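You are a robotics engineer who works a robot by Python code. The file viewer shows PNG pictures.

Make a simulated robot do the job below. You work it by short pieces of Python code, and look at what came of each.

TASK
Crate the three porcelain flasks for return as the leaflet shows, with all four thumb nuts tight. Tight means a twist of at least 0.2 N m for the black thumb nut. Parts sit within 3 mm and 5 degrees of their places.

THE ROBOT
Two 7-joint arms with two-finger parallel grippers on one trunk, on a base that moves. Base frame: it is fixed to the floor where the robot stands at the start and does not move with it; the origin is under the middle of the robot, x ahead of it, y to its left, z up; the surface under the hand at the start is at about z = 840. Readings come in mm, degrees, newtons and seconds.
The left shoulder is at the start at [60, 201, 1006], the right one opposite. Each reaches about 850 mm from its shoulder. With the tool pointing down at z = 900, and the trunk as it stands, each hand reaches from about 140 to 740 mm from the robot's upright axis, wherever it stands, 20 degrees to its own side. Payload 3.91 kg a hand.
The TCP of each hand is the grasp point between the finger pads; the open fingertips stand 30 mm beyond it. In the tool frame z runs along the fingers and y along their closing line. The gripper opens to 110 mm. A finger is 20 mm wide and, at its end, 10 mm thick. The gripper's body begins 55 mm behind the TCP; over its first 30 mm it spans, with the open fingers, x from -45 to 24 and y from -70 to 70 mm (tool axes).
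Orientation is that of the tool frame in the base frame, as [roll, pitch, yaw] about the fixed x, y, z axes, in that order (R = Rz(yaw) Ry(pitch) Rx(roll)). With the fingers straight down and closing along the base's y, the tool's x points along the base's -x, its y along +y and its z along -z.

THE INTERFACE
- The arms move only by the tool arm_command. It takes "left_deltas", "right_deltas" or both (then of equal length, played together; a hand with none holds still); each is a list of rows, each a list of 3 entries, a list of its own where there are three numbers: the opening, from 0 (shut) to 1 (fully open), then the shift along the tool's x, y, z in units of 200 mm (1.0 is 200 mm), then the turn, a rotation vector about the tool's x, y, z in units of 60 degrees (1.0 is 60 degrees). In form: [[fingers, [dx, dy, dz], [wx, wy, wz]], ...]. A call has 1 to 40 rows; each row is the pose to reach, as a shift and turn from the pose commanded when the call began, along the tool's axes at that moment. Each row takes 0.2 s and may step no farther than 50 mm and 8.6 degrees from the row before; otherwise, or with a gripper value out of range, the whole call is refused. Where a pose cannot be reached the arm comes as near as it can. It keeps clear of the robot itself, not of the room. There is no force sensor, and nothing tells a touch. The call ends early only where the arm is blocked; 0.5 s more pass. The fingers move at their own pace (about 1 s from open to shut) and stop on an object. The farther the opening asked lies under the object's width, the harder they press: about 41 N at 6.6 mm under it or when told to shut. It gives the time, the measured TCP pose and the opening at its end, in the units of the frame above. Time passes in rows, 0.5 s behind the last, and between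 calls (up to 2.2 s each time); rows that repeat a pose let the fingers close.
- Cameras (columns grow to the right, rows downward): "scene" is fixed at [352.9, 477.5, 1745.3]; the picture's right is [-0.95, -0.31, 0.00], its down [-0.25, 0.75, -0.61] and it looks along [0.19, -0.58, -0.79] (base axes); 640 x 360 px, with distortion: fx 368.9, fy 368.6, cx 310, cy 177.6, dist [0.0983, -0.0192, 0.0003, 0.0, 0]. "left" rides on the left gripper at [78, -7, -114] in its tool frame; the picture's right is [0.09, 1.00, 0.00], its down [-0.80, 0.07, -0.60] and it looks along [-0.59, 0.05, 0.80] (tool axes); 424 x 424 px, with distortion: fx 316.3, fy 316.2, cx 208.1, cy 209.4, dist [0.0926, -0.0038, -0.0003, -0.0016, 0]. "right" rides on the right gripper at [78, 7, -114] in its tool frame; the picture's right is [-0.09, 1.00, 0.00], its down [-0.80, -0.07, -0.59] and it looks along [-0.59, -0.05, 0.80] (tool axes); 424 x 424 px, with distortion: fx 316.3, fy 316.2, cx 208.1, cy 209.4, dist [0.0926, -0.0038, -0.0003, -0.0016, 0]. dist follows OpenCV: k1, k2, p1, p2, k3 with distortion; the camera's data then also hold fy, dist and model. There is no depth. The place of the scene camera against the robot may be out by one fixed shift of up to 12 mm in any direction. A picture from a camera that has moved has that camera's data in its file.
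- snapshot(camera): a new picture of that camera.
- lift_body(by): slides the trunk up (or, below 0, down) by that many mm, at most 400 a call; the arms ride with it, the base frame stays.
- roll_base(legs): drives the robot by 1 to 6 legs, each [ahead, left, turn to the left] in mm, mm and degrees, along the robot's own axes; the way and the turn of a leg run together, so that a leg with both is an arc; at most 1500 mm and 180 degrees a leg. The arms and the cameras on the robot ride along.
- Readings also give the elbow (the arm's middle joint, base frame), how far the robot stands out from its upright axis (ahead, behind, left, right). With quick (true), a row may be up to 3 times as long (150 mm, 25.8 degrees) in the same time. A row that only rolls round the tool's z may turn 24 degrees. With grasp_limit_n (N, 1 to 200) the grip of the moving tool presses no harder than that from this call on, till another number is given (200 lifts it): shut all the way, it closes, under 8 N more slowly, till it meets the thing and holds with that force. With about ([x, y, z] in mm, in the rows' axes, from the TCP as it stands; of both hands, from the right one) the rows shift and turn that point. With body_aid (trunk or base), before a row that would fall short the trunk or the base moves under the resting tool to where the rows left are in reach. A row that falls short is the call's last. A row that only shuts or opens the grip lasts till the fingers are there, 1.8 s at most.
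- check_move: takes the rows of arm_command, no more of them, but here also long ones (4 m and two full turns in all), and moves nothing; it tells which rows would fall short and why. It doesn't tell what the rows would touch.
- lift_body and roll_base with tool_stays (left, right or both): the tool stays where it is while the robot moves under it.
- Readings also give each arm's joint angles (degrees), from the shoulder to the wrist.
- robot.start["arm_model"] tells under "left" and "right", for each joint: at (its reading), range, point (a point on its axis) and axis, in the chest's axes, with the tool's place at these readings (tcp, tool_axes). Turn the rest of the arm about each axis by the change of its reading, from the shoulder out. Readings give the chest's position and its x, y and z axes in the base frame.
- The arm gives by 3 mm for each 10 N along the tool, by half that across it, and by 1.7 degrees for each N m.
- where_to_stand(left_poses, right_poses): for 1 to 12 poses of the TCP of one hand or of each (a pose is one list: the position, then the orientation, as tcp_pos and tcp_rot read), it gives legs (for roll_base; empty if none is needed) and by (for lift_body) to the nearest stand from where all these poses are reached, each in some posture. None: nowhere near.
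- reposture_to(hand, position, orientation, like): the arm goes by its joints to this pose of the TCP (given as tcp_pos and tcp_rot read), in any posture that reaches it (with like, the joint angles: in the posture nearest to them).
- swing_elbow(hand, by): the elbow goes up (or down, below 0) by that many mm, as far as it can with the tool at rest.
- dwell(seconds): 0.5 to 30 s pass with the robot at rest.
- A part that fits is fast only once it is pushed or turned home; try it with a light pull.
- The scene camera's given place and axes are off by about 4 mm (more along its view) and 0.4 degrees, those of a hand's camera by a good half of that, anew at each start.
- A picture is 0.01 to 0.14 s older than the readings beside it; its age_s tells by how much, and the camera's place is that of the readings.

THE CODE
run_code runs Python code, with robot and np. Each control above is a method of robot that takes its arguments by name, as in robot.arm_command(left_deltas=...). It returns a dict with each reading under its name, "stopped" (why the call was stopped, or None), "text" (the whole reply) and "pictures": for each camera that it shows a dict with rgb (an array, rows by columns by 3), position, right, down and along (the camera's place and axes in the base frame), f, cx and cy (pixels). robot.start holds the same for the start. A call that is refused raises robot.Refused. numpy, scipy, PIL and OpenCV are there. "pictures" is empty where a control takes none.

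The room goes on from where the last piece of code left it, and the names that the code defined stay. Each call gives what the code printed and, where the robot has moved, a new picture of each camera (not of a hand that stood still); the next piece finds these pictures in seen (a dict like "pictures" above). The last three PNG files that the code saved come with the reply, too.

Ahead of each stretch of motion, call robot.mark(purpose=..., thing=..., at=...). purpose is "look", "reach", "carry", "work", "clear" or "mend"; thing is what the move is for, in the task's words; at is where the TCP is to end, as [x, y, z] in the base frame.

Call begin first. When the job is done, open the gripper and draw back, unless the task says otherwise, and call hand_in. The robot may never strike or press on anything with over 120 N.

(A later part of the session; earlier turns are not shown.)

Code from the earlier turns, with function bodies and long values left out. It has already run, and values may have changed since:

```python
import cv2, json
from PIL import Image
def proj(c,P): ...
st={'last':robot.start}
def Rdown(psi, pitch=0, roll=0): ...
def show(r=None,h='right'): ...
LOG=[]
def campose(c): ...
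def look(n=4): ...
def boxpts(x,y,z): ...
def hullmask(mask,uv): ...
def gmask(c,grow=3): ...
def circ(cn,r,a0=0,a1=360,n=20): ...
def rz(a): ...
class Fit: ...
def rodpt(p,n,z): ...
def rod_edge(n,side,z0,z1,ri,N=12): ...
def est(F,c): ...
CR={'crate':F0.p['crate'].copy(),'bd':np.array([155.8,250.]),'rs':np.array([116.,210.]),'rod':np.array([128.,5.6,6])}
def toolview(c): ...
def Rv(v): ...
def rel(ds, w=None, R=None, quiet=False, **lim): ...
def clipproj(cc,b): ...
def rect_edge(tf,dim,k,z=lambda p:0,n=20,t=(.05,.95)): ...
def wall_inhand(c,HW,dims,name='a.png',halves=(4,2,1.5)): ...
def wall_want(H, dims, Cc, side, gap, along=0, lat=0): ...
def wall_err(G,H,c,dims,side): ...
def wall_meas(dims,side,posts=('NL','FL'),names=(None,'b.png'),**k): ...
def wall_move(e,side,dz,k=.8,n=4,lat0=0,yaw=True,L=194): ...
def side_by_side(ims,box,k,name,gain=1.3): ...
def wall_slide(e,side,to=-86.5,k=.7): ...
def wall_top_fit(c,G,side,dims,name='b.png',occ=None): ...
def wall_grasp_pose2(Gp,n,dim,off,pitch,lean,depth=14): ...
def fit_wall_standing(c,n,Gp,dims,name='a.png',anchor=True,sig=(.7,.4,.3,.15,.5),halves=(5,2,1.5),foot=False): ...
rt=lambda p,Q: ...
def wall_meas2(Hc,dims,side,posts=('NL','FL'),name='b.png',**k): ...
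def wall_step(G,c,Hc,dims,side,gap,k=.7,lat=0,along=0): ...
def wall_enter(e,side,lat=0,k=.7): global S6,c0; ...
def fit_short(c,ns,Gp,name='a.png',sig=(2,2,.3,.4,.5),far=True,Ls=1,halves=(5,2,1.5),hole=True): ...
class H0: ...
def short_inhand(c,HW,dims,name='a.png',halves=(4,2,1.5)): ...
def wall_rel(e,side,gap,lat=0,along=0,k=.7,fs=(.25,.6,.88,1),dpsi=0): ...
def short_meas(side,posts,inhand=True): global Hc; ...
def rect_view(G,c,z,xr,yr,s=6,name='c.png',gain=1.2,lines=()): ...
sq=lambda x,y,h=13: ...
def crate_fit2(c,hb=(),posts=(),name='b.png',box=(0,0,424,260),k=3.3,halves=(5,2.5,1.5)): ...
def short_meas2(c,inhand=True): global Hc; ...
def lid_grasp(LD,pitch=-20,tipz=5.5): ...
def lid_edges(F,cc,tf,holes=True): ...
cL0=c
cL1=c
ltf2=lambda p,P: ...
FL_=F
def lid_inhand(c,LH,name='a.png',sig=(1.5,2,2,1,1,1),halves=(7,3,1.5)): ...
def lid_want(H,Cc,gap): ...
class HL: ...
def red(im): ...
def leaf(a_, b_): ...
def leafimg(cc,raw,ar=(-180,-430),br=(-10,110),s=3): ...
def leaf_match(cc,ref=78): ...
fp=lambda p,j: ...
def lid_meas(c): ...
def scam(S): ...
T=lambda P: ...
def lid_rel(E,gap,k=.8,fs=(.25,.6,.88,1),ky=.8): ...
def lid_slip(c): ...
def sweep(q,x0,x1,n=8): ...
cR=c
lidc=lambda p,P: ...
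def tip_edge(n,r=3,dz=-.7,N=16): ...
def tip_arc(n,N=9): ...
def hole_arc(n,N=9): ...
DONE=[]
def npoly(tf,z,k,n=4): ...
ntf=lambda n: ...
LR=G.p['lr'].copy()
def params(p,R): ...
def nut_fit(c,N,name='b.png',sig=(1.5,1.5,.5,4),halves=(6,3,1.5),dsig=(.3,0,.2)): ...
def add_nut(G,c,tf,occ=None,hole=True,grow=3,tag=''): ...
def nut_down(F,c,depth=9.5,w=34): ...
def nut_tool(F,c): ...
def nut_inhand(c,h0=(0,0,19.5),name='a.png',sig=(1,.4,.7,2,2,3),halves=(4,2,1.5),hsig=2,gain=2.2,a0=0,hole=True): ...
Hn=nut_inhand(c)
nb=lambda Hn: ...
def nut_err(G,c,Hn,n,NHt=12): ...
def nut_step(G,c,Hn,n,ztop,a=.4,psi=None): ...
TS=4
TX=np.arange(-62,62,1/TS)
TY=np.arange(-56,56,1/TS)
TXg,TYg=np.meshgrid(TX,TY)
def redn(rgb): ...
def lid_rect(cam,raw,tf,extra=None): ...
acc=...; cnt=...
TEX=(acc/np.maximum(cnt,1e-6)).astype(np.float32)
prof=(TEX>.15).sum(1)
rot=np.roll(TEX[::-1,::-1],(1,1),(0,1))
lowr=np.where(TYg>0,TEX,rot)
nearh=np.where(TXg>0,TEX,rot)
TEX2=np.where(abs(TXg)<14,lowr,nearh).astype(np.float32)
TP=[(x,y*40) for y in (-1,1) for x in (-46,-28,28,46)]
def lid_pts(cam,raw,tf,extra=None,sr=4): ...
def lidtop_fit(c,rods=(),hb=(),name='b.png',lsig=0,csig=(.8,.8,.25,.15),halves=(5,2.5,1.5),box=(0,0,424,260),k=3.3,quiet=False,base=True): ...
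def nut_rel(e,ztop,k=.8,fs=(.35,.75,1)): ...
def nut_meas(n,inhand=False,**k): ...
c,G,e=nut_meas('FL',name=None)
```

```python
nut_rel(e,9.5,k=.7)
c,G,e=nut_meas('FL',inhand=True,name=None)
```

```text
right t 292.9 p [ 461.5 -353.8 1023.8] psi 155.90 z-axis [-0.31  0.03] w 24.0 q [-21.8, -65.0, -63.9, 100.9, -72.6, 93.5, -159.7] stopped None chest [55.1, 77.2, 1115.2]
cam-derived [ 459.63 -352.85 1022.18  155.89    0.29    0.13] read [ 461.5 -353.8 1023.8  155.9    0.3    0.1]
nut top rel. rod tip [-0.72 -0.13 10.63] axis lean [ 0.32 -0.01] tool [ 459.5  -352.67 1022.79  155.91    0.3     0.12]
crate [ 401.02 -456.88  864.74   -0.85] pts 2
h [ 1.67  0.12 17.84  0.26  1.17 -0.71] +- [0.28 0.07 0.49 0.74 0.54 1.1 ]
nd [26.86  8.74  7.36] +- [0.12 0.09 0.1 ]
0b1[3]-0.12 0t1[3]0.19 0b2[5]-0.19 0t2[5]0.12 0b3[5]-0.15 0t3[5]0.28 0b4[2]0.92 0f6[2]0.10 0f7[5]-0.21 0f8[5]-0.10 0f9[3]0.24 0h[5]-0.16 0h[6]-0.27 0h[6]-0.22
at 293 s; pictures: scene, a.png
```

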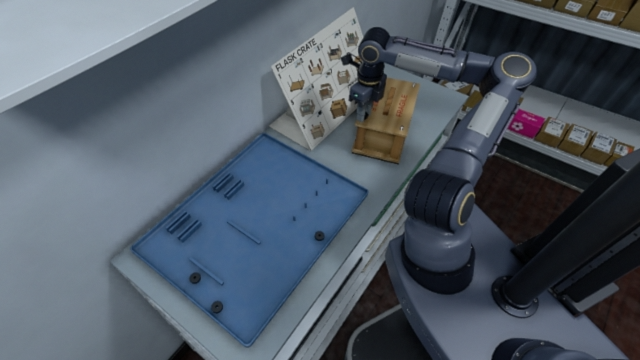

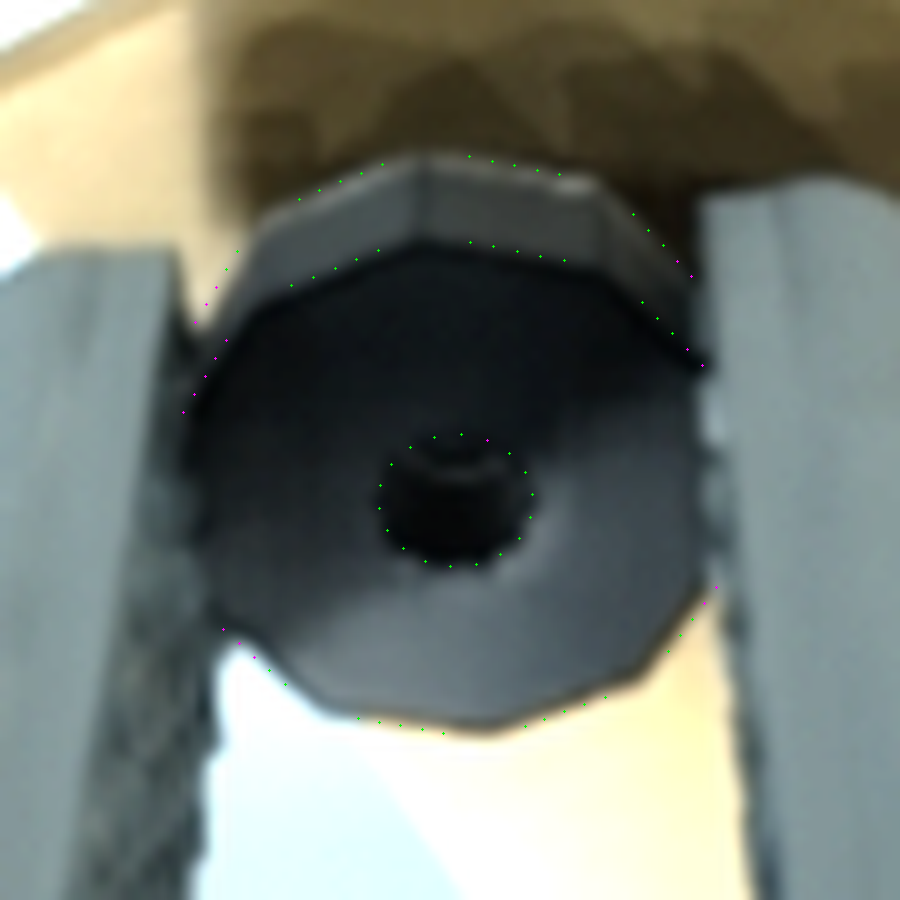

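```python
def nut_shift(ca,cb,box=(186,150,226,200)):
    A=cv2.Sobel(np.log(ca['rgb'].astype(np.float32).mean(2)+8),cv2.CV_32F,0,1); Bq=cv2.Sobel(np.log(cb['rgb'].astype(np.float32).mean(2)+8),cv2.CV_32F,0,1)
    T=A[box[1]:box[3],box[0]:box[2]]; Rm=cv2.matchTemplate(Bq[box[1]-8:box[3]+8,box[0]-8:box[2]+8],T,cv2.TM_CCOEFF_NORMED); k=np.unravel_index(Rm.argmax(),Rm.shape)
    q=lambda a,b,c_:.5*(a-c_)/(a-2*b+c_)
    try: return np.round([k[1]-8+q(*Rm[k[0],k[1]-1:k[1]+2]),k[0]-8+q(*Rm[k[0]-1:k[0]+2,k[1]]),Rm.max()],2)
    except Exception: return None
cA=LOG[-2]; print(nut_shift(cA,c))
nut_rel(e,7.6,k=.5)
c,G,e=nut_meas('FL',name=None); print(nut_shift(cA,c),st['cmd'])
Image.fromarray(np.concatenate([np.array(Image.fromarray(np.clip(q['rgb']*2.5,0,255).astype(np.uint8)).crop((165,130,245,210)).resize((480,480),Image.BICUBIC)) for q in LOG[-3:]],1)).save('a.png')
```

```text
[ 0.02 -0.    0.99]
right t 293.9 p [ 462.9 -353.8 1020.1] psi 156.10 z-axis [ 0.01 -0.22] w 23.8 q [-21.8, -65.3, -64.3, 101.3, -73.2, 92.8, -159.6] stopped None chest [55.0, 77.3, 1115.2]
cam-derived [ 461.09 -352.44 1018.87  156.05   -0.01    0.1 ] read [ 462.9 -353.8 1020.1  156.1   -0.1    0.2]
nut top rel. rod tip [-0.37 -0.1   7.07] axis lean [0.04 0.09] tool [ 460.29 -352.4  1019.25  156.06   -0.      0.1 ]
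crate [ 401.68 -456.74  864.76   -0.78] pts 2
[0.02 0.58 0.89] [ 460.68 -353.13 1018.57  156.      0.      0.      0.  ]
at 294 s; pictures: scene, right, a.png
```

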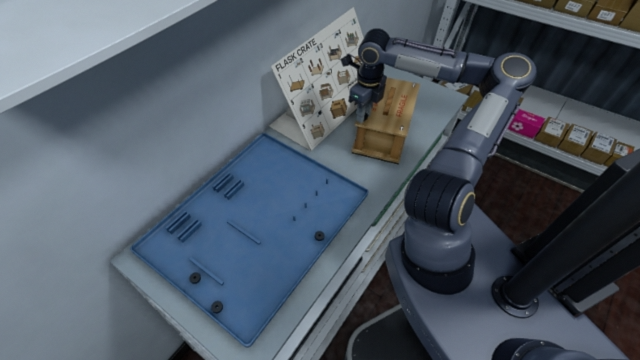

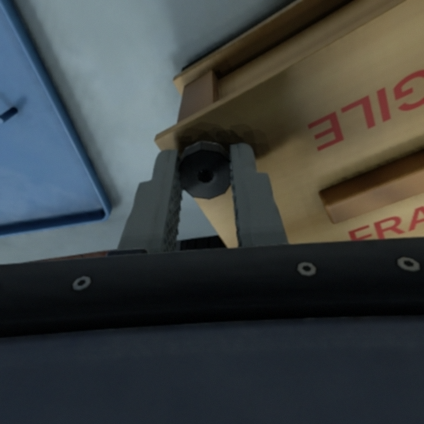

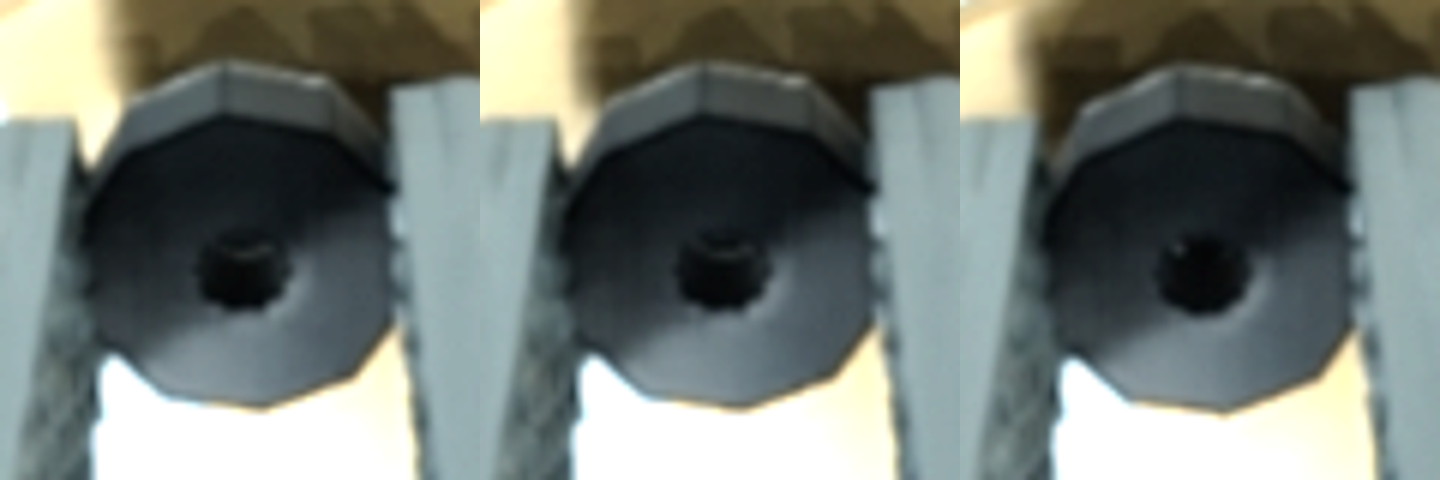

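```python
nut_rel(e,5.1,k=.4,fs=(.5,1))
c,G,e=nut_meas('FL',name=None); print(nut_shift(cA,c),st['cmd'])
def nstrip(n=3,name='a.png'): Image.fromarray(np.concatenate([np.array(Image.fromarray(np.clip(q['rgb']*2.5,0,255).astype(np.uint8)).crop((160,125,250,215)).resize((450,450),Image.BICUBIC)) for q in LOG[-n:]],1)).save(name)
nstrip()
```

```text
right t 294.7 p [ 460.6 -354.7 1017.1] psi 156.10 z-axis [-0.09  0.04] w 23.8 q [-22.0, -65.3, -64.5, 101.4, -73.2, 92.8, -159.5] stopped None chest [55.0, 77.0, 1115.2]
cam-derived [ 460.55 -352.26 1016.45  156.      0.12    0.15] read [ 460.6 -354.7 1017.1  156.1    0.1    0. ]
nut top rel. rod tip [-0.26 -0.04  5.25] axis lean [0.18 0.08] tool [ 460.11 -352.29 1017.38  156.02    0.13    0.14]
crate [ 401.31 -456.67  864.71   -0.79] pts 2
[0.04 0.57 0.89] [ 460.83 -353.09 1016.6   156.      0.      0.      0.  ]
at 295 s; pictures: scene, a.png
```

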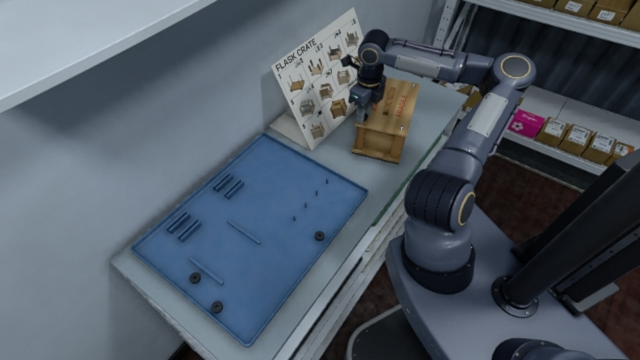

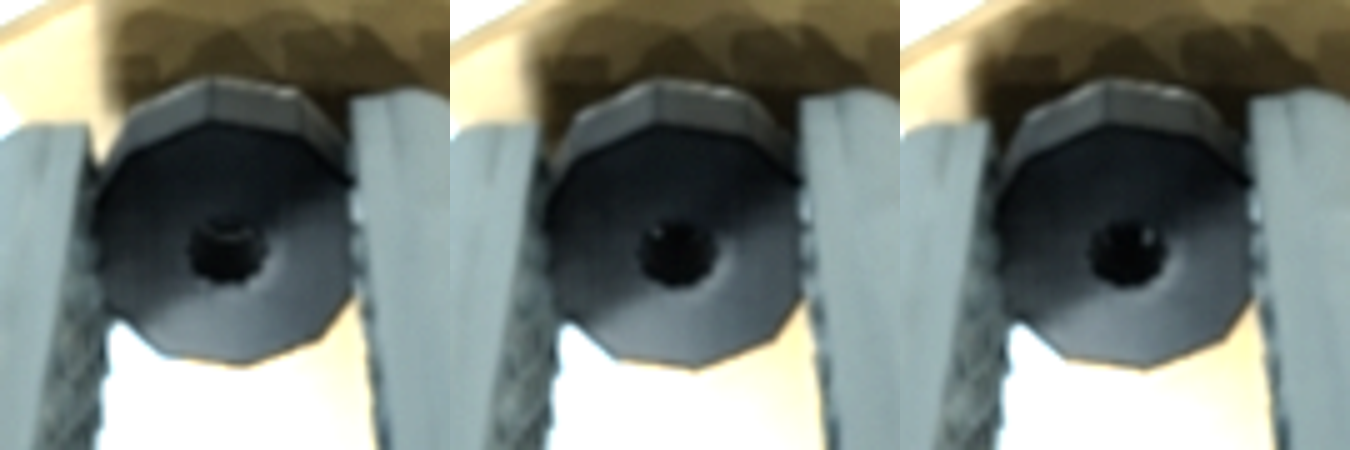

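```python
nut_rel(e,2.2,k=.4,fs=(.4,.75,1))
c,G,e=nut_meas('FL',name=None); print(nut_shift(cA,c),st['cmd']); nstrip()
```

```text
right t 295.4 p [ 461.2 -354.2 1015.9] psi 156.10 z-axis [-0.13 -0.05] w 23.8 q [-22.1, -65.4, -64.8, 101.5, -73.4, 92.6, -159.4] stopped None chest [55.0, 77.1, 1115.2]
cam-derived [ 460.62 -352.02 1016.2   156.01    0.23    0.17] read [ 461.2 -354.2 1015.9  156.1    0.1    0.1]
nut top rel. rod tip [-0.35  0.22  3.31] axis lean [0.28 0.05] tool [ 460.17 -352.08 1015.59  156.04    0.23    0.16]
crate [ 401.34 -456.66  864.86   -0.84] pts 2
[-0.1   0.52  0.71] [ 460.93 -353.08 1013.56  156.      0.      0.      0.  ]
at 295 s; pictures: scene, a.png
```

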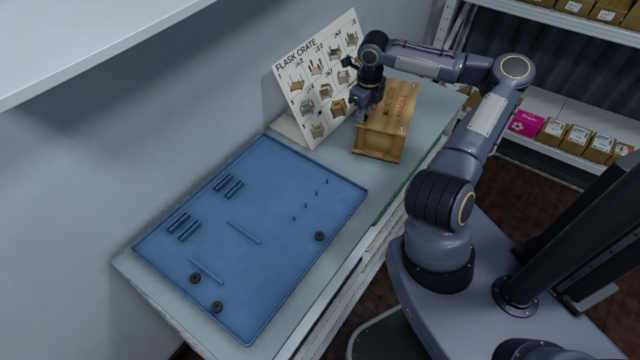

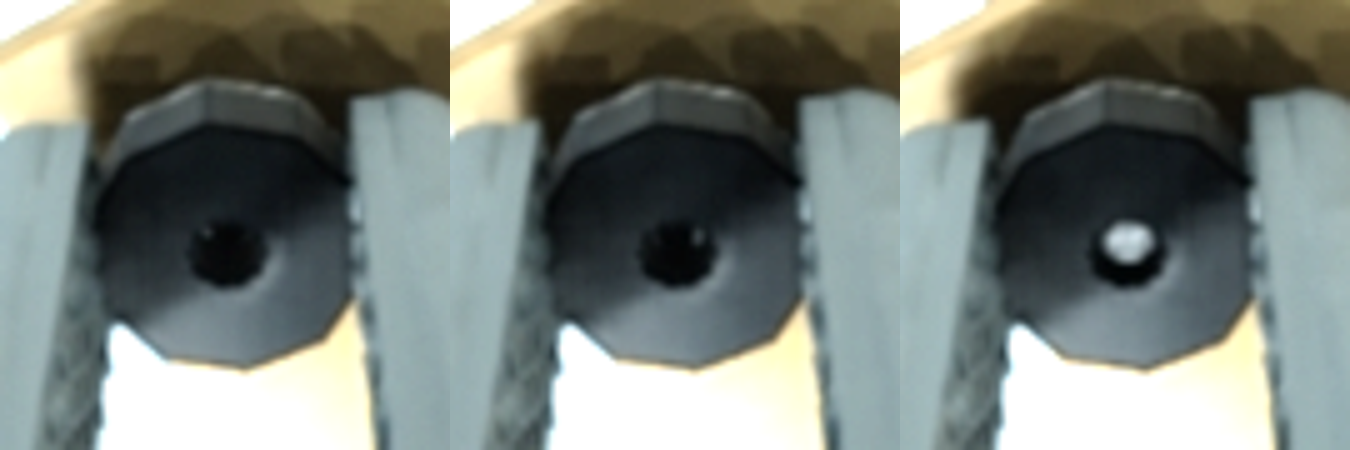

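```python
rel([[0,0,-1.5]]); st['cmd'][2]-=1.5
c,G,e=nut_meas('FL',name=None); print(nut_shift(cA,c),st['cmd']); nstrip()
```

```text
right t 295.9 p [ 461.2 -353.5 1014.7] psi 156.00 z-axis [-0.12 -0.27] w 23.8 q [-22.1, -65.5, -65.0, 101.7, -73.7, 92.4, -159.3] stopped None chest [54.9, 77.1, 1115.2]
cam-derived [ 460.03 -352.82 1014.99  156.08    0.16    0.26] read [ 461.2 -353.5 1014.7  156.    -0.     0.3]
nut top rel. rod tip [-0.65  0.43  1.85] axis lean [0.25 0.15] tool [ 459.72 -352.34 1014.15  156.1     0.16    0.24]
crate [ 401.21 -457.17  864.88   -0.84] pts 2
[-0.08  0.61  0.65] [ 460.93 -353.08 1012.06  156.      0.      0.      0.  ]
at 296 s; pictures: scene, a.png
```

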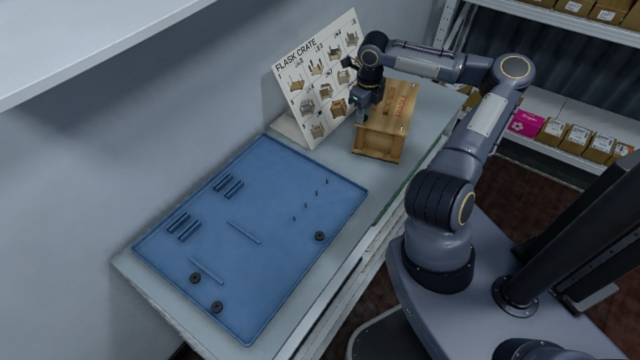

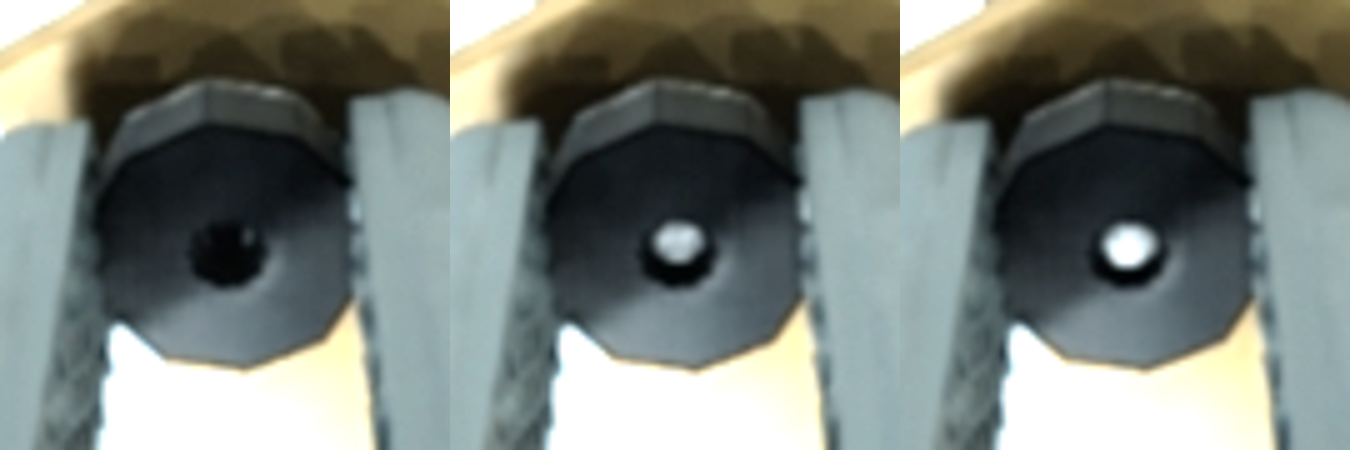

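```python
rel([[.15,-.1,-1.4],[.3,-.2,-2.5]]); st['cmd'][:3]+=[.3,-.2,-2.5]
c,G,e=nut_meas('FL',name=None); print(nut_shift(cA,c),st['cmd']); nstrip()
```

```text
right t 296.4 p [ 461.2 -353.5 1014.6] psi 156.00 z-axis [-0.08 -0.18] w 23.8 q [-22.1, -65.5, -65.0, 101.7, -73.7, 92.3, -159.3] stopped None chest [55.1, 77.1, 1116.1]
cam-derived [ 460.   -352.8  1014.96  156.06    0.14    0.25] read [ 461.2 -353.5 1014.6  156.    -0.     0.2]
nut top rel. rod tip [-0.65  0.45  1.84] axis lean [0.22 0.16] tool [ 459.71 -352.33 1014.15  156.08    0.14    0.23]
crate [ 401.2  -457.16  864.88   -0.85] pts 2
[-0.08  0.62  0.66] [ 461.23 -353.28 1009.56  156.      0.      0.      0.  ]
at 296 s; pictures: scene, a.png
```

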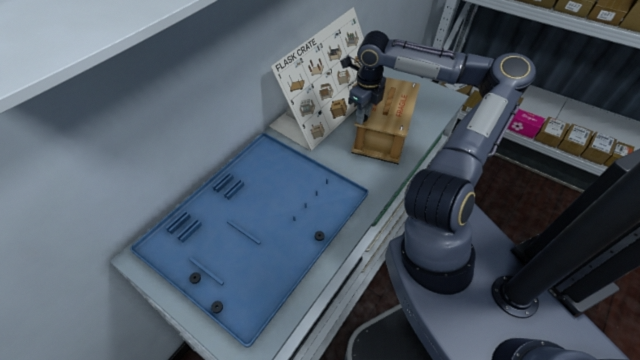

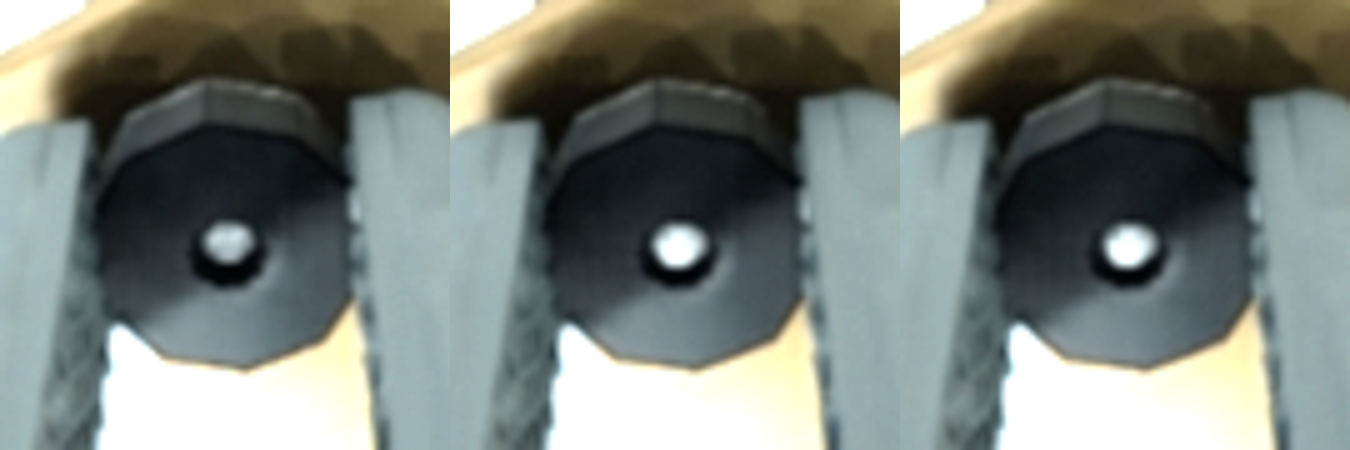

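```python
robot.mark(purpose='work',thing='first thumb nut',at=[460,-352,1011])
def roll_angles(A,slow=False):
    a=abs(A); n=int(np.ceil((a+18)/23.9)); wt=np.ones(n)
    if n>2: wt[0]=.55; wt[-1]=.5
    s=np.cumsum(wt)/wt.sum()*a
    while np.diff(np.r_[0,s]).max()>23.95:
        n+=1; wt=np.ones(n); wt[0]=.55; wt[-1]=.5; s=np.cumsum(wt)/wt.sum()*a
    return np.sign(A)*s
def turn(A,w=0,d=(0,0,0),**lim):
    R=Rdown(*st['cmd'][3:6]); dt=[float(v) for v in R.T@np.array(d,float)/200]
    rows=([[w/110,dt,[0,0,0]]] if np.any(d) else [])+[[w/110,dt,[0,0,float(a/60)]] for a in roll_angles(A)]
    r=robot.arm_command(right_deltas=rows,**lim); st['last']=r; st['w']['right']=w; st['cmd'][:3]+=d; st['cmd'][3]-=A; show()
    if r['stopped']: print(r['text'])
turn(144,d=(0,0,.8))
c,G,e=nut_meas('FL'); print(nut_shift(cA,c),st['cmd']); nstrip()
```

```text
right t 298.4 p [ 462.3 -353.9 1014.5] psi 12.10 z-axis [ 0.02 -0.1 ] w 23.8 q [-15.7, -49.6, -77.0, 101.6, -59.2, 75.4, -22.9] stopped None chest [55.1, 77.3, 1116.4]
cam-derived [ 461.63 -354.62 1014.25   12.23    0.01   -0.21] read [ 462.3 -353.9 1014.5   12.1   -0.    -0.1]
nut top rel. rod tip [-0.1   0.22  1.17] axis lean [-0.07  0.19] tool [ 461.17 -353.35 1013.47   12.25    0.02   -0.2 ]
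crate [ 401.37 -457.92  864.88   -0.79] pts 2
[0.31 0.47 0.56] [ 461.23 -353.28 1010.36   12.      0.      0.      0.  ]
at 298 s; pictures: scene, right, b.png, a.png
```

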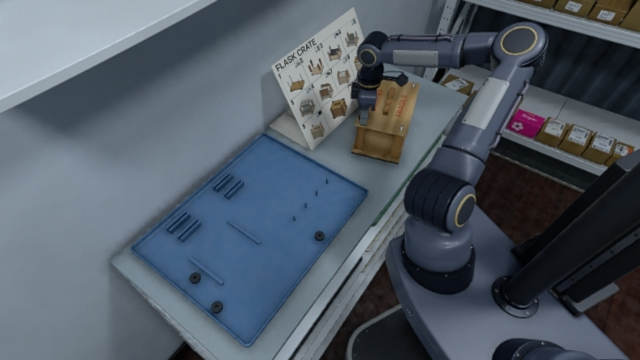

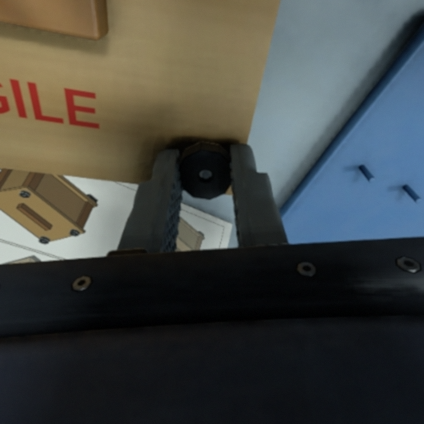

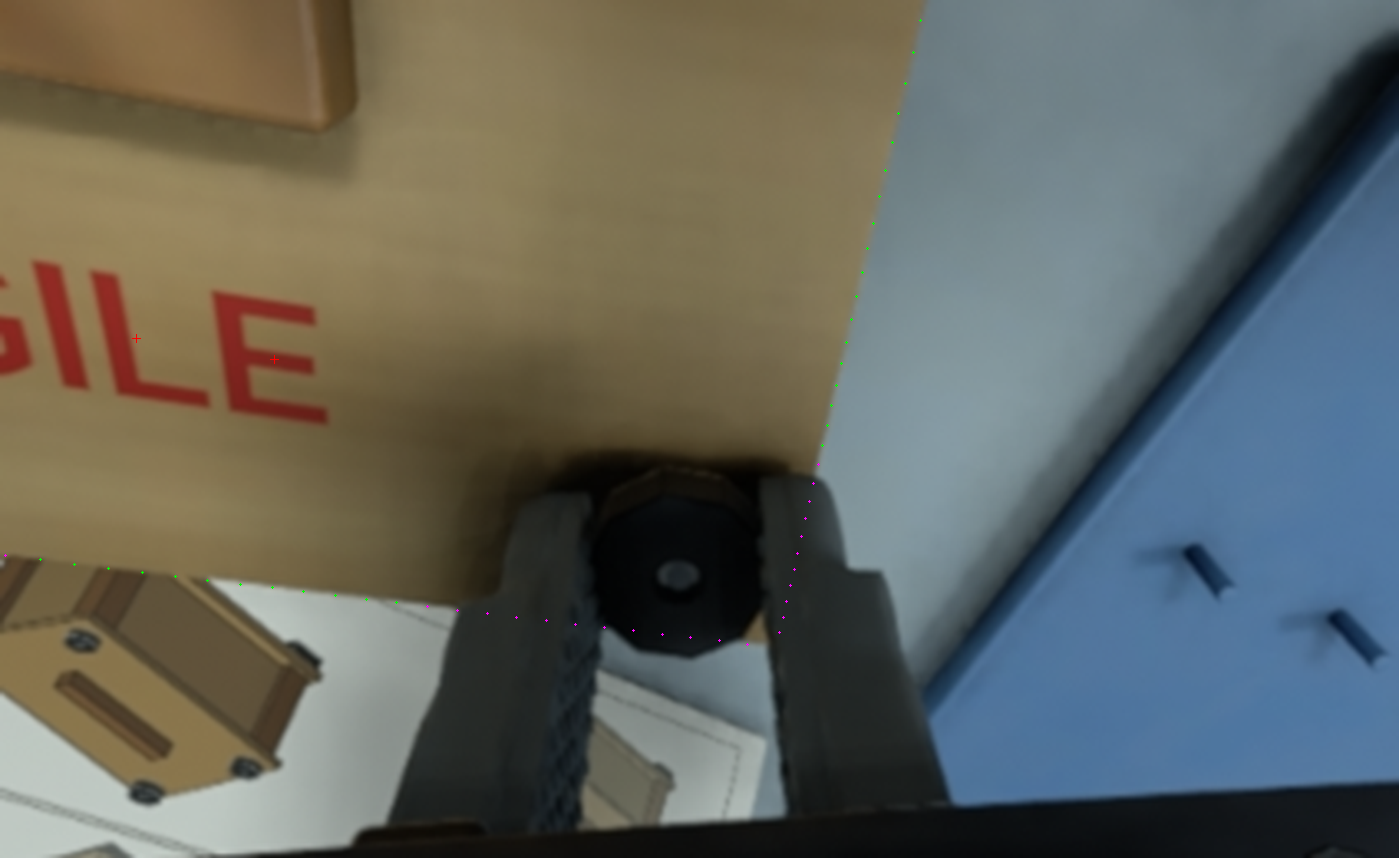

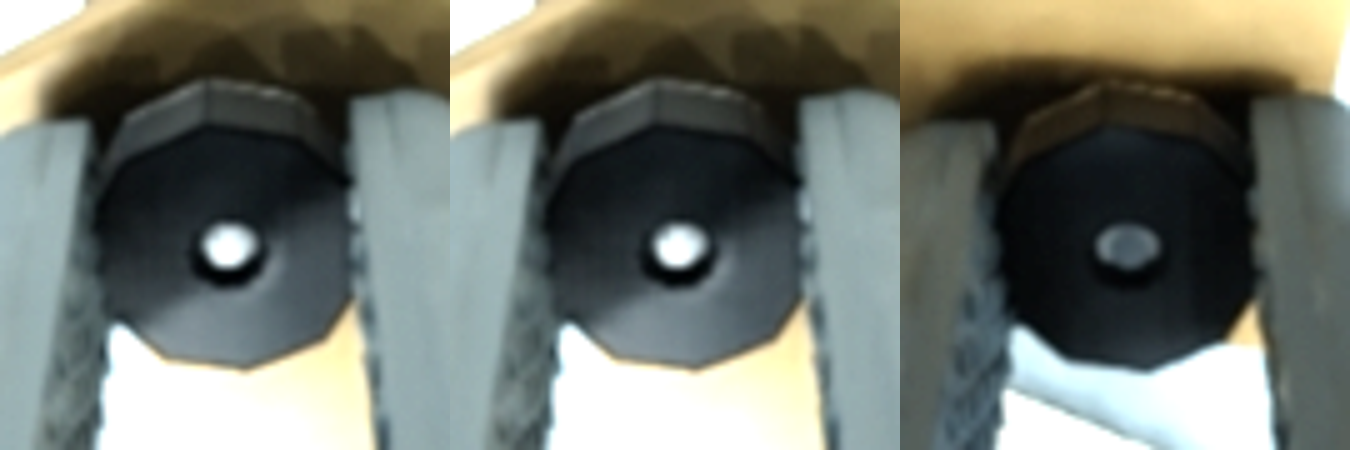

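```python
turn(180)
c,G,e=nut_meas('FL'); print(nut_shift(cA,c),st['cmd']); nstrip()
```

```text
right t 300.6 p [ 462.6 -353.5 1013.5] psi -168.20 z-axis [-0.2  -0.04] w 23.8 q [-18.9, -18.3, -109.2, 101.6, -20.1, 53.2, 128.5] stopped None chest [55.5, 77.9, 1116.6]
cam-derived [ 459.79 -353.78 1012.42 -168.07    0.38   -0.03] read [ 462.6 -353.5 1013.5 -168.2    0.2    0. ]
nut top rel. rod tip [-0.62  0.16  0.61] axis lean [0.38 0.04] tool [ 459.58 -353.1  1012.8  -168.06    0.38   -0.04]
crate [ 401.11 -457.37  864.76   -0.79] pts 1
[-0.    1.08  0.35] [ 461.23 -353.28 1010.36 -168.      0.      0.      0.  ]
at 301 s; pictures: scene, right, b.png, a.png
```

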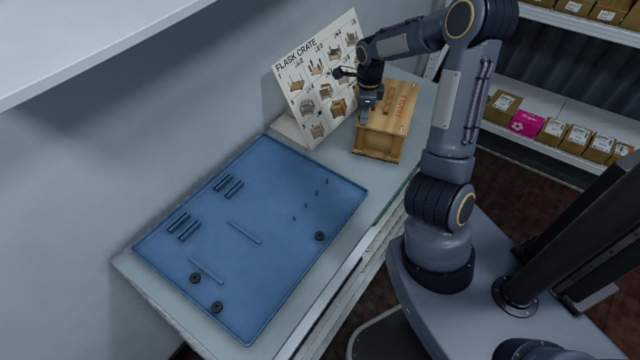

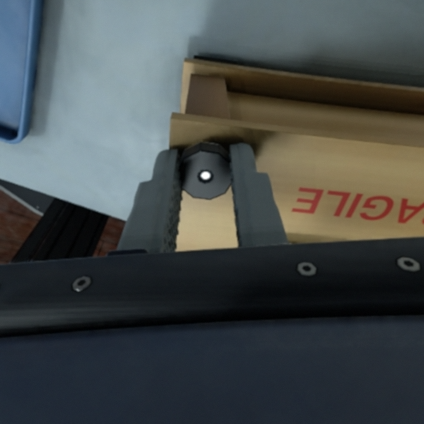

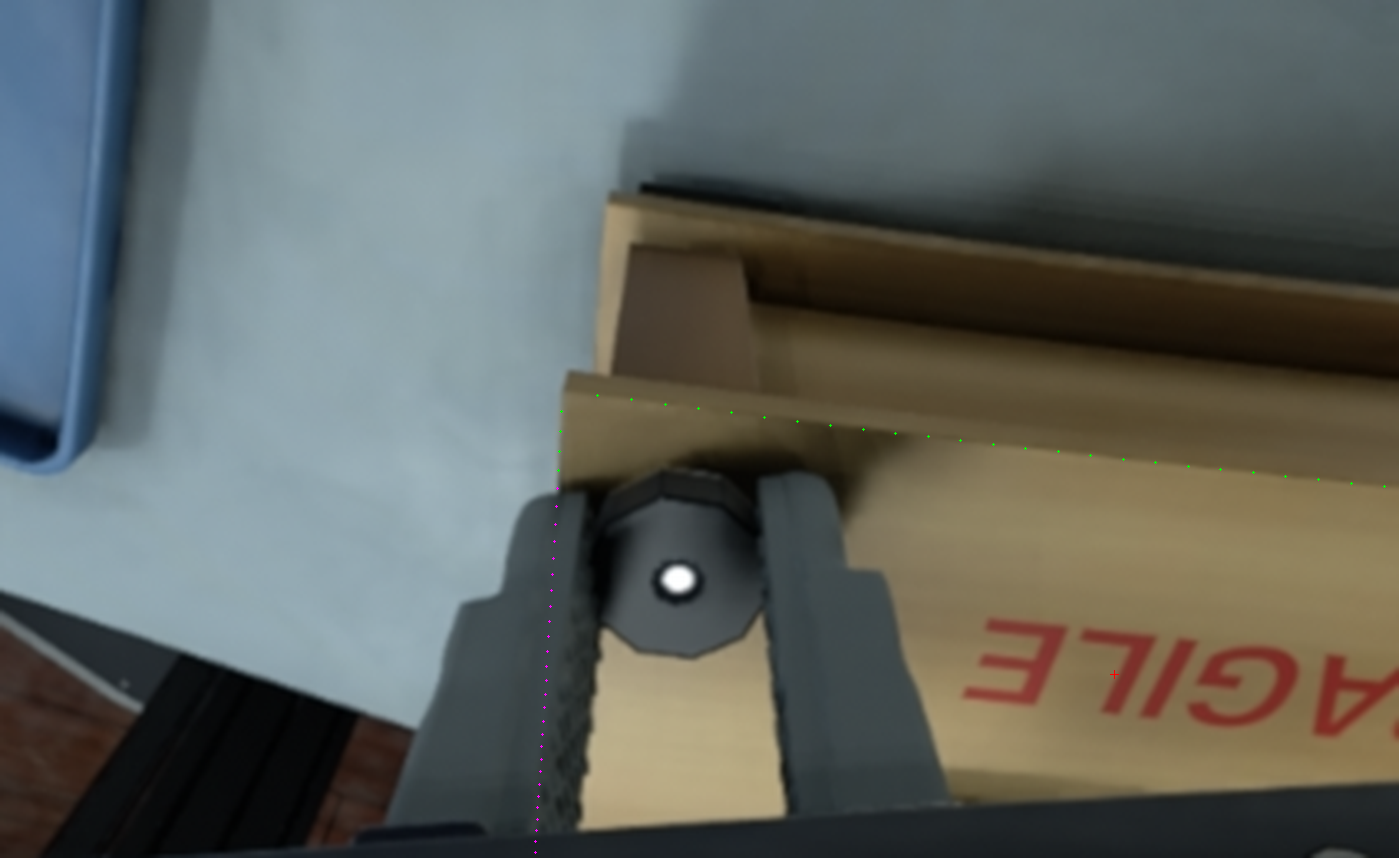

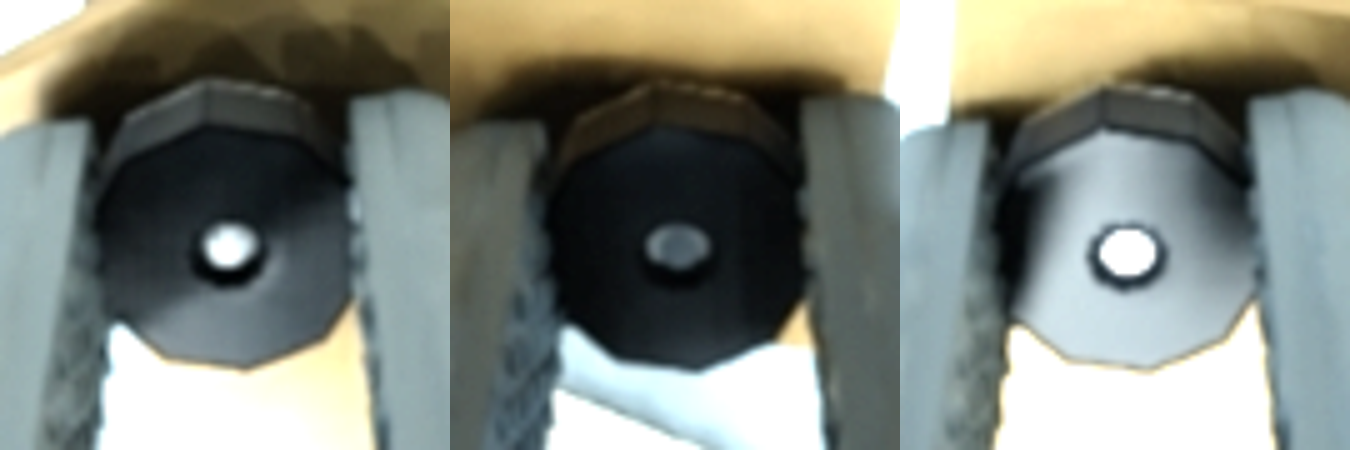

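```python
def wind_back(A,d=(0,0,0),w=34):
    R=Rdown(*st['cmd'][3:6]); dt=[float(v) for v in R.T@np.array(d,float)/200]
    rows=[[w/110,[0,0,0],[0,0,0]]]+([[w/110,dt,[0,0,0]]] if np.any(d) else [])+[[w/110,dt,[0,0,float(a/60)]] for a in roll_angles(-A)]
    r=robot.arm_command(right_deltas=rows); st['last']=r; st['w']['right']=w; st['cmd'][:3]+=d; st['cmd'][3]+=A; show()
    if r['stopped']: print(r['text'])
def axis_err(G,c,n):
    p,R=est(G,c); tip=p+R@[0,0,24]; e=tip-rodpt(G.p,n,128); print('tool axis rel. rod',e[:2].round(2),'fingertips above lid %.1f'%(p[2]-30-G.p['crate'][2]-114.1),'psi %.2f'%params(p,R)[3],'cmd',st['cmd'][:4].round(1),'crate',G.p['crate'].round(2)); return e
def screw_meas(n,name=None):
    c=look(8); pc,Rc_=campose(c); G=lidtop_fit(c,(),hb=nb(Hn),quiet=True,name=name); return c,G,axis_err(G,c,n)
wind_back(324,d=(0,0,3))
c,G,e=screw_meas('FL'); nstrip()
```

```text
right t 305.1 p [ 463.4 -354.7 1014.4] psi 156.40 z-axis [0.04 0.09] w 34.2 q [-22.5, -66.1, -64.4, 101.3, -74.0, 93.1, -159.6] stopped None chest [56.3, 75.7, 1115.6]
cam-derived [ 461.31 -354.77 1014.9   156.41    0.07   -0.03] read [ 463.4 -354.7 1014.4  156.4   -0.    -0.1]
tool axis rel. rod [ 0.07 -0.55] fingertips above lid 5.6 psi 156.43 cmd [ 461.2 -353.3 1013.4  156. ] crate [ 401.31 -457.51  864.83   -0.82]
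at 305 s; pictures: scene, right, a.png
```

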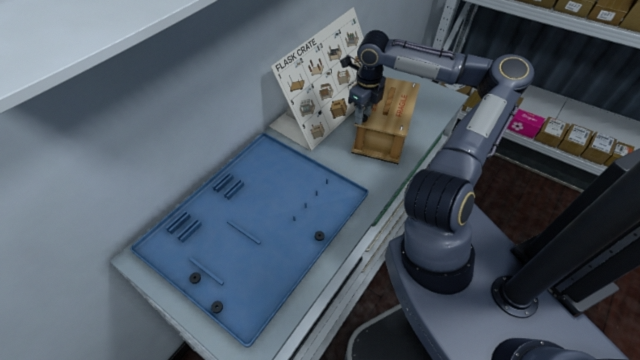

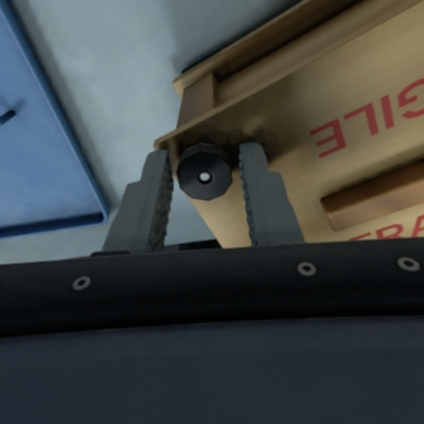

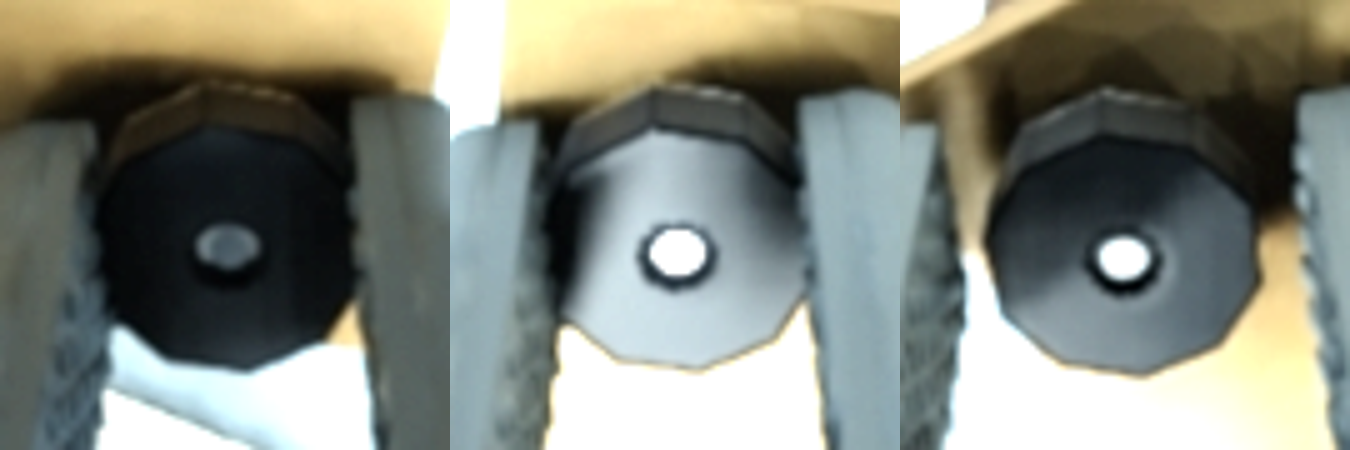

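```python
def grip_turn(A,d=(0,0,-1.2),pre=None,**lim):
    R=Rdown(*st['cmd'][3:6]); f=lambda d:[float(v) for v in R.T@np.array(d,float)/200]; w0=st['w']['right']; d=np.array(d,float); p0=np.zeros(3) if pre is None else np.array(pre,float)
    rows=([[w0/110,f(p0),[0,0,0]]] if pre is not None else [])+[[0,f(p0),[0,0,0]],[0,f(p0+d),[0,0,0]]]+[[0,f(p0+d),[0,0,float(a/60)]] for a in roll_angles(A)]
    r=robot.arm_command(right_deltas=rows,**lim); st['last']=r; st['w']['right']=0; st['cmd'][:3]+=p0+d; st['cmd'][3]-=A; show()
    if r['stopped']: print(r['text'])
grip_turn(180,d=(-.2,.3,-1.5))
c,G,e=screw_meas('FL'); nstrip()
```

```text
right t 308.8 p [ 461.8 -353.2 1013.8] psi -24.20 z-axis [0.04 0.09] w 24.0 q [-14.4, -44.7, -80.9, 101.6, -54.2, 70.7, 10.3] stopped None chest [54.7, 76.6, 1118.1]
cam-derived [ 461.23 -352.86 1014.58  -24.13   -0.02   -0.06] read [ 461.8 -353.2 1013.8  -24.2   -0.     0.1]
tool axis rel. rod [ 0.95 -1.49] fingertips above lid 3.2 psi -24.10 cmd [ 461.  -353.  1011.9  -24. ] crate [ 400.84 -456.1   865.02   -0.83]
at 309 s; pictures: scene, right, a.png
```

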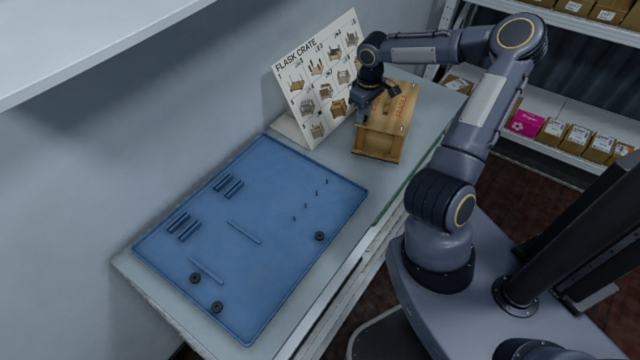

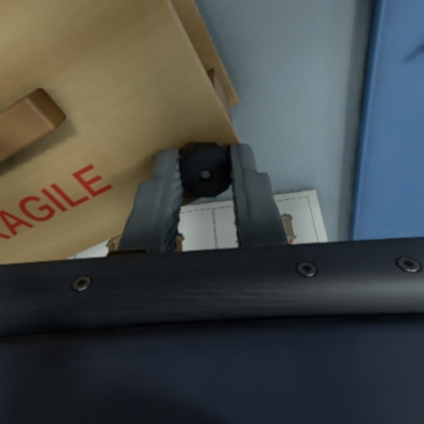

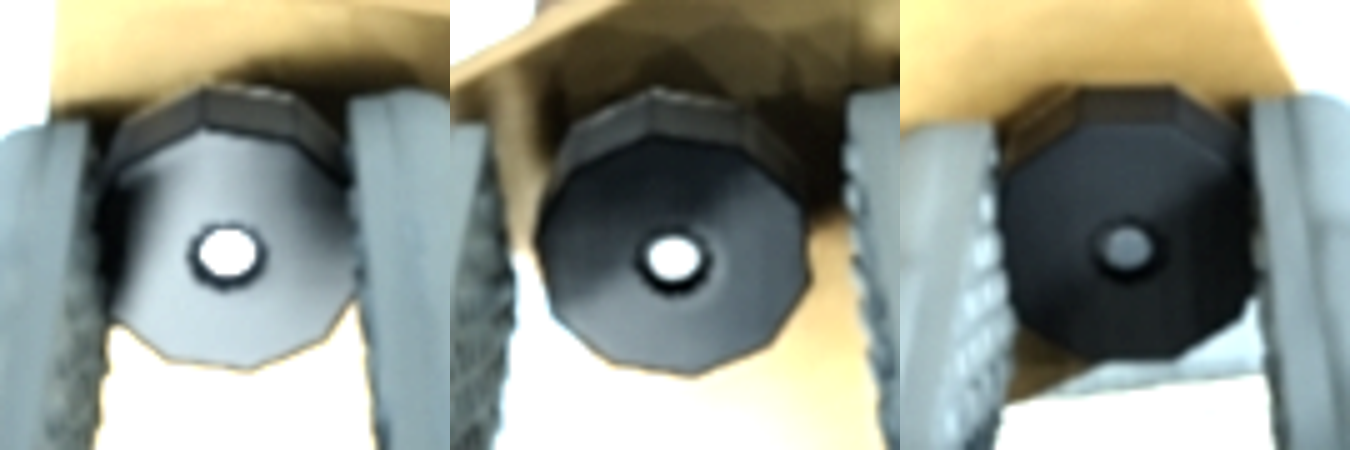

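```python
def nut_angle(c,box=None,show_=True):
    # polygon angle of the nut about the tool axis, from the outline's radius; and the centre in the tool frame
    t=toolview(c); best=[]
    for a0 in (0,12,24):
        G=Fit(); G.view(t,0,0); G.par('h',[0,0,19.3,a0],[1.2,.7,.01,12]); G.par('nd',[26.7,8.6,7.2],[.25,.2,.15])
        R0_=Rdown(0).T@rz(90); tf=lambda p,P:(np.array(P,float)@R0_.T)@Rv([0,0,p['h'][3]]).T+p['h'][:3]
        for k in range(10):
            nx=(Rv([0,0,a0])@R0_@np.array([np.cos(np.radians(36*k)),np.sin(np.radians(36*k)),0]))[0]
            if nx>.35: G.edge(t,npoly(tf,lambda p:-p['nd'][1],k,6),tag='b%d'%k,grow=1,thr=1.); G.edge(t,npoly(tf,lambda p:0,k,6),tag='t%d'%k,grow=1,thr=.6,sig=.5)
            elif nx<-.35: G.edge(t,npoly(tf,lambda p:0,k,6),tag='f%d'%k,grow=1,thr=1.)
        G.solve((4,2.5,1.5,1.2)); r=np.concatenate([e['r']-np.mean(e['r']) for e in G.E if len(e['k'])>2]); best.append((np.sqrt(np.mean(r**2))+.002*(60-len(r)),G))
    G=min(best,key=lambda b:b[0])[1]
    if show_: G.draw(t,'b.png',(160,125,250,215),9,2.5)
    a=(G.p['h'][3]+18)%36-18; print('nut in hand',G.p['h'][:2].round(2),'angle %.1f +- %.1f (cw from above)'%(a,G.sd['h'][3]),[(round(b[0],2),round((b[1].p['h'][3]+18)%36-18,1)) for b in best]); return a
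for q in LOG[-4:]: nut_angle(q)
```

```text
nut in hand [0.49 0.04] angle -3.7 +- 1.1 (cw from above) [(np.float64(0.11), np.float64(-3.7)), (np.float64(0.11), np.float64(-3.5)), (np.float64(0.11), np.float64(-3.8))]
nut in hand [-0.16  0.01] angle -3.4 +- 1.4 (cw from above) [(np.float64(0.14), np.float64(-5.7)), (np.float64(0.13), np.float64(-3.4)), (np.float64(0.14), np.float64(-5.9))]
nut in hand [-0.35 -0.5 ] angle -3.3 +- 1.0 (cw from above) [(np.float64(0.16), np.float64(-3.1)), (np.float64(0.17), np.float64(-2.9)), (np.float64(0.16), np.float64(-3.3))]
nut in hand [0.81 0.15] angle -13.6 +- 1.2 (cw from above) [(np.float64(0.1), np.float64(-13.3)), (np.float64(0.09), np.float64(-13.6)), (np.float64(0.1), np.float64(-13.4))]
at 309 s; pictures: b.png
```

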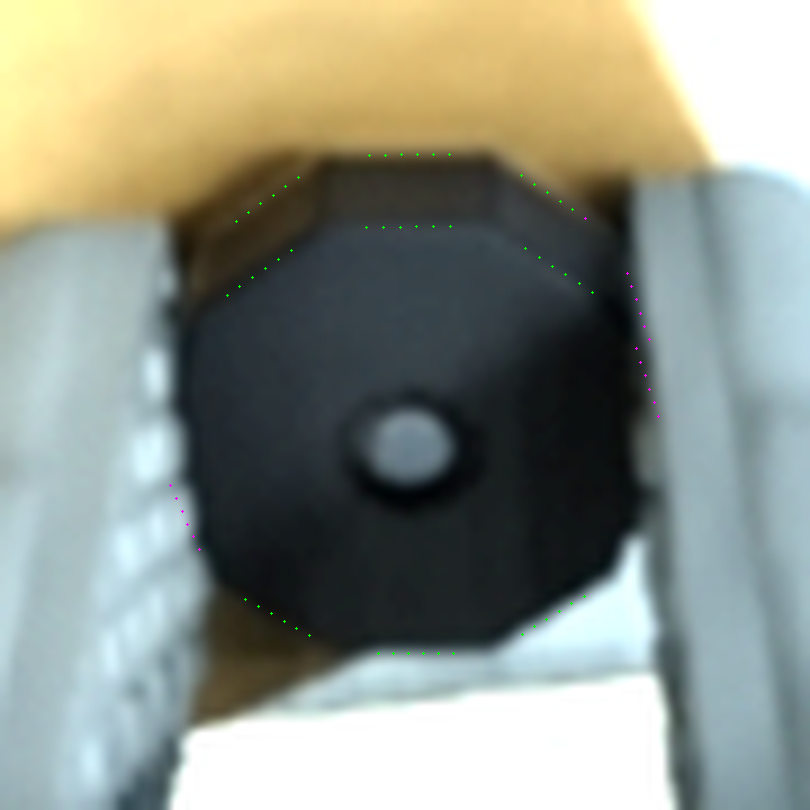

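```python
def slow_turn(A,step=8,d=(0,0,0),first=1,**lim):
    R=Rdown(*st['cmd'][3:6]); dt=[float(v) for v in R.T@np.array(d,float)/200]; n=int(np.ceil(abs(A)/step))
    rows=[[0,dt,[0,0,0]]]*first+[[0,dt,[0,0,float(A*(i+1)/n/60)]] for i in range(n)]
    r=robot.arm_command(right_deltas=rows,**lim); st['last']=r; st['w']['right']=0; st['cmd'][:3]+=d; st['cmd'][3]-=A; show()
    if r['stopped']: print(r['text'])
slow_turn(27,step=7,d=(-.4,.7,.5),grasp_limit_n=26)
c,G,e=screw_meas('FL'); nstrip(); a=nut_angle(c)
```

```text
right t 310.2 p [ 461.8 -353.1 1013.7] psi -51.00 z-axis [-0.08 -0.06] w 23.7 q [-13.3, -39.9, -84.3, 101.7, -49.1, 66.7, 33.6] stopped None chest [55.1, 77.2, 1116.3]
cam-derived [ 461.28 -353.39 1014.56  -50.88   -0.04   -0.09] read [ 461.8 -353.1 1013.7  -51.    -0.    -0.1]
tool axis rel. rod [ 0.21 -0.04] fingertips above lid 5.3 psi -50.89 cmd [ 460.6 -352.3 1012.4  -51. ] crate [ 401.36 -457.19  864.83   -0.66]
nut in hand [0.85 0.06] angle -13.4 +- 1.1 (cw from above) [(np.float64(0.24), np.float64(-13.3)), (np.float64(0.24), np.float64(-13.6)), (np.float64(0.24), np.float64(-13.4))]
at 310 s; pictures: scene, right, a.png, b.png
```

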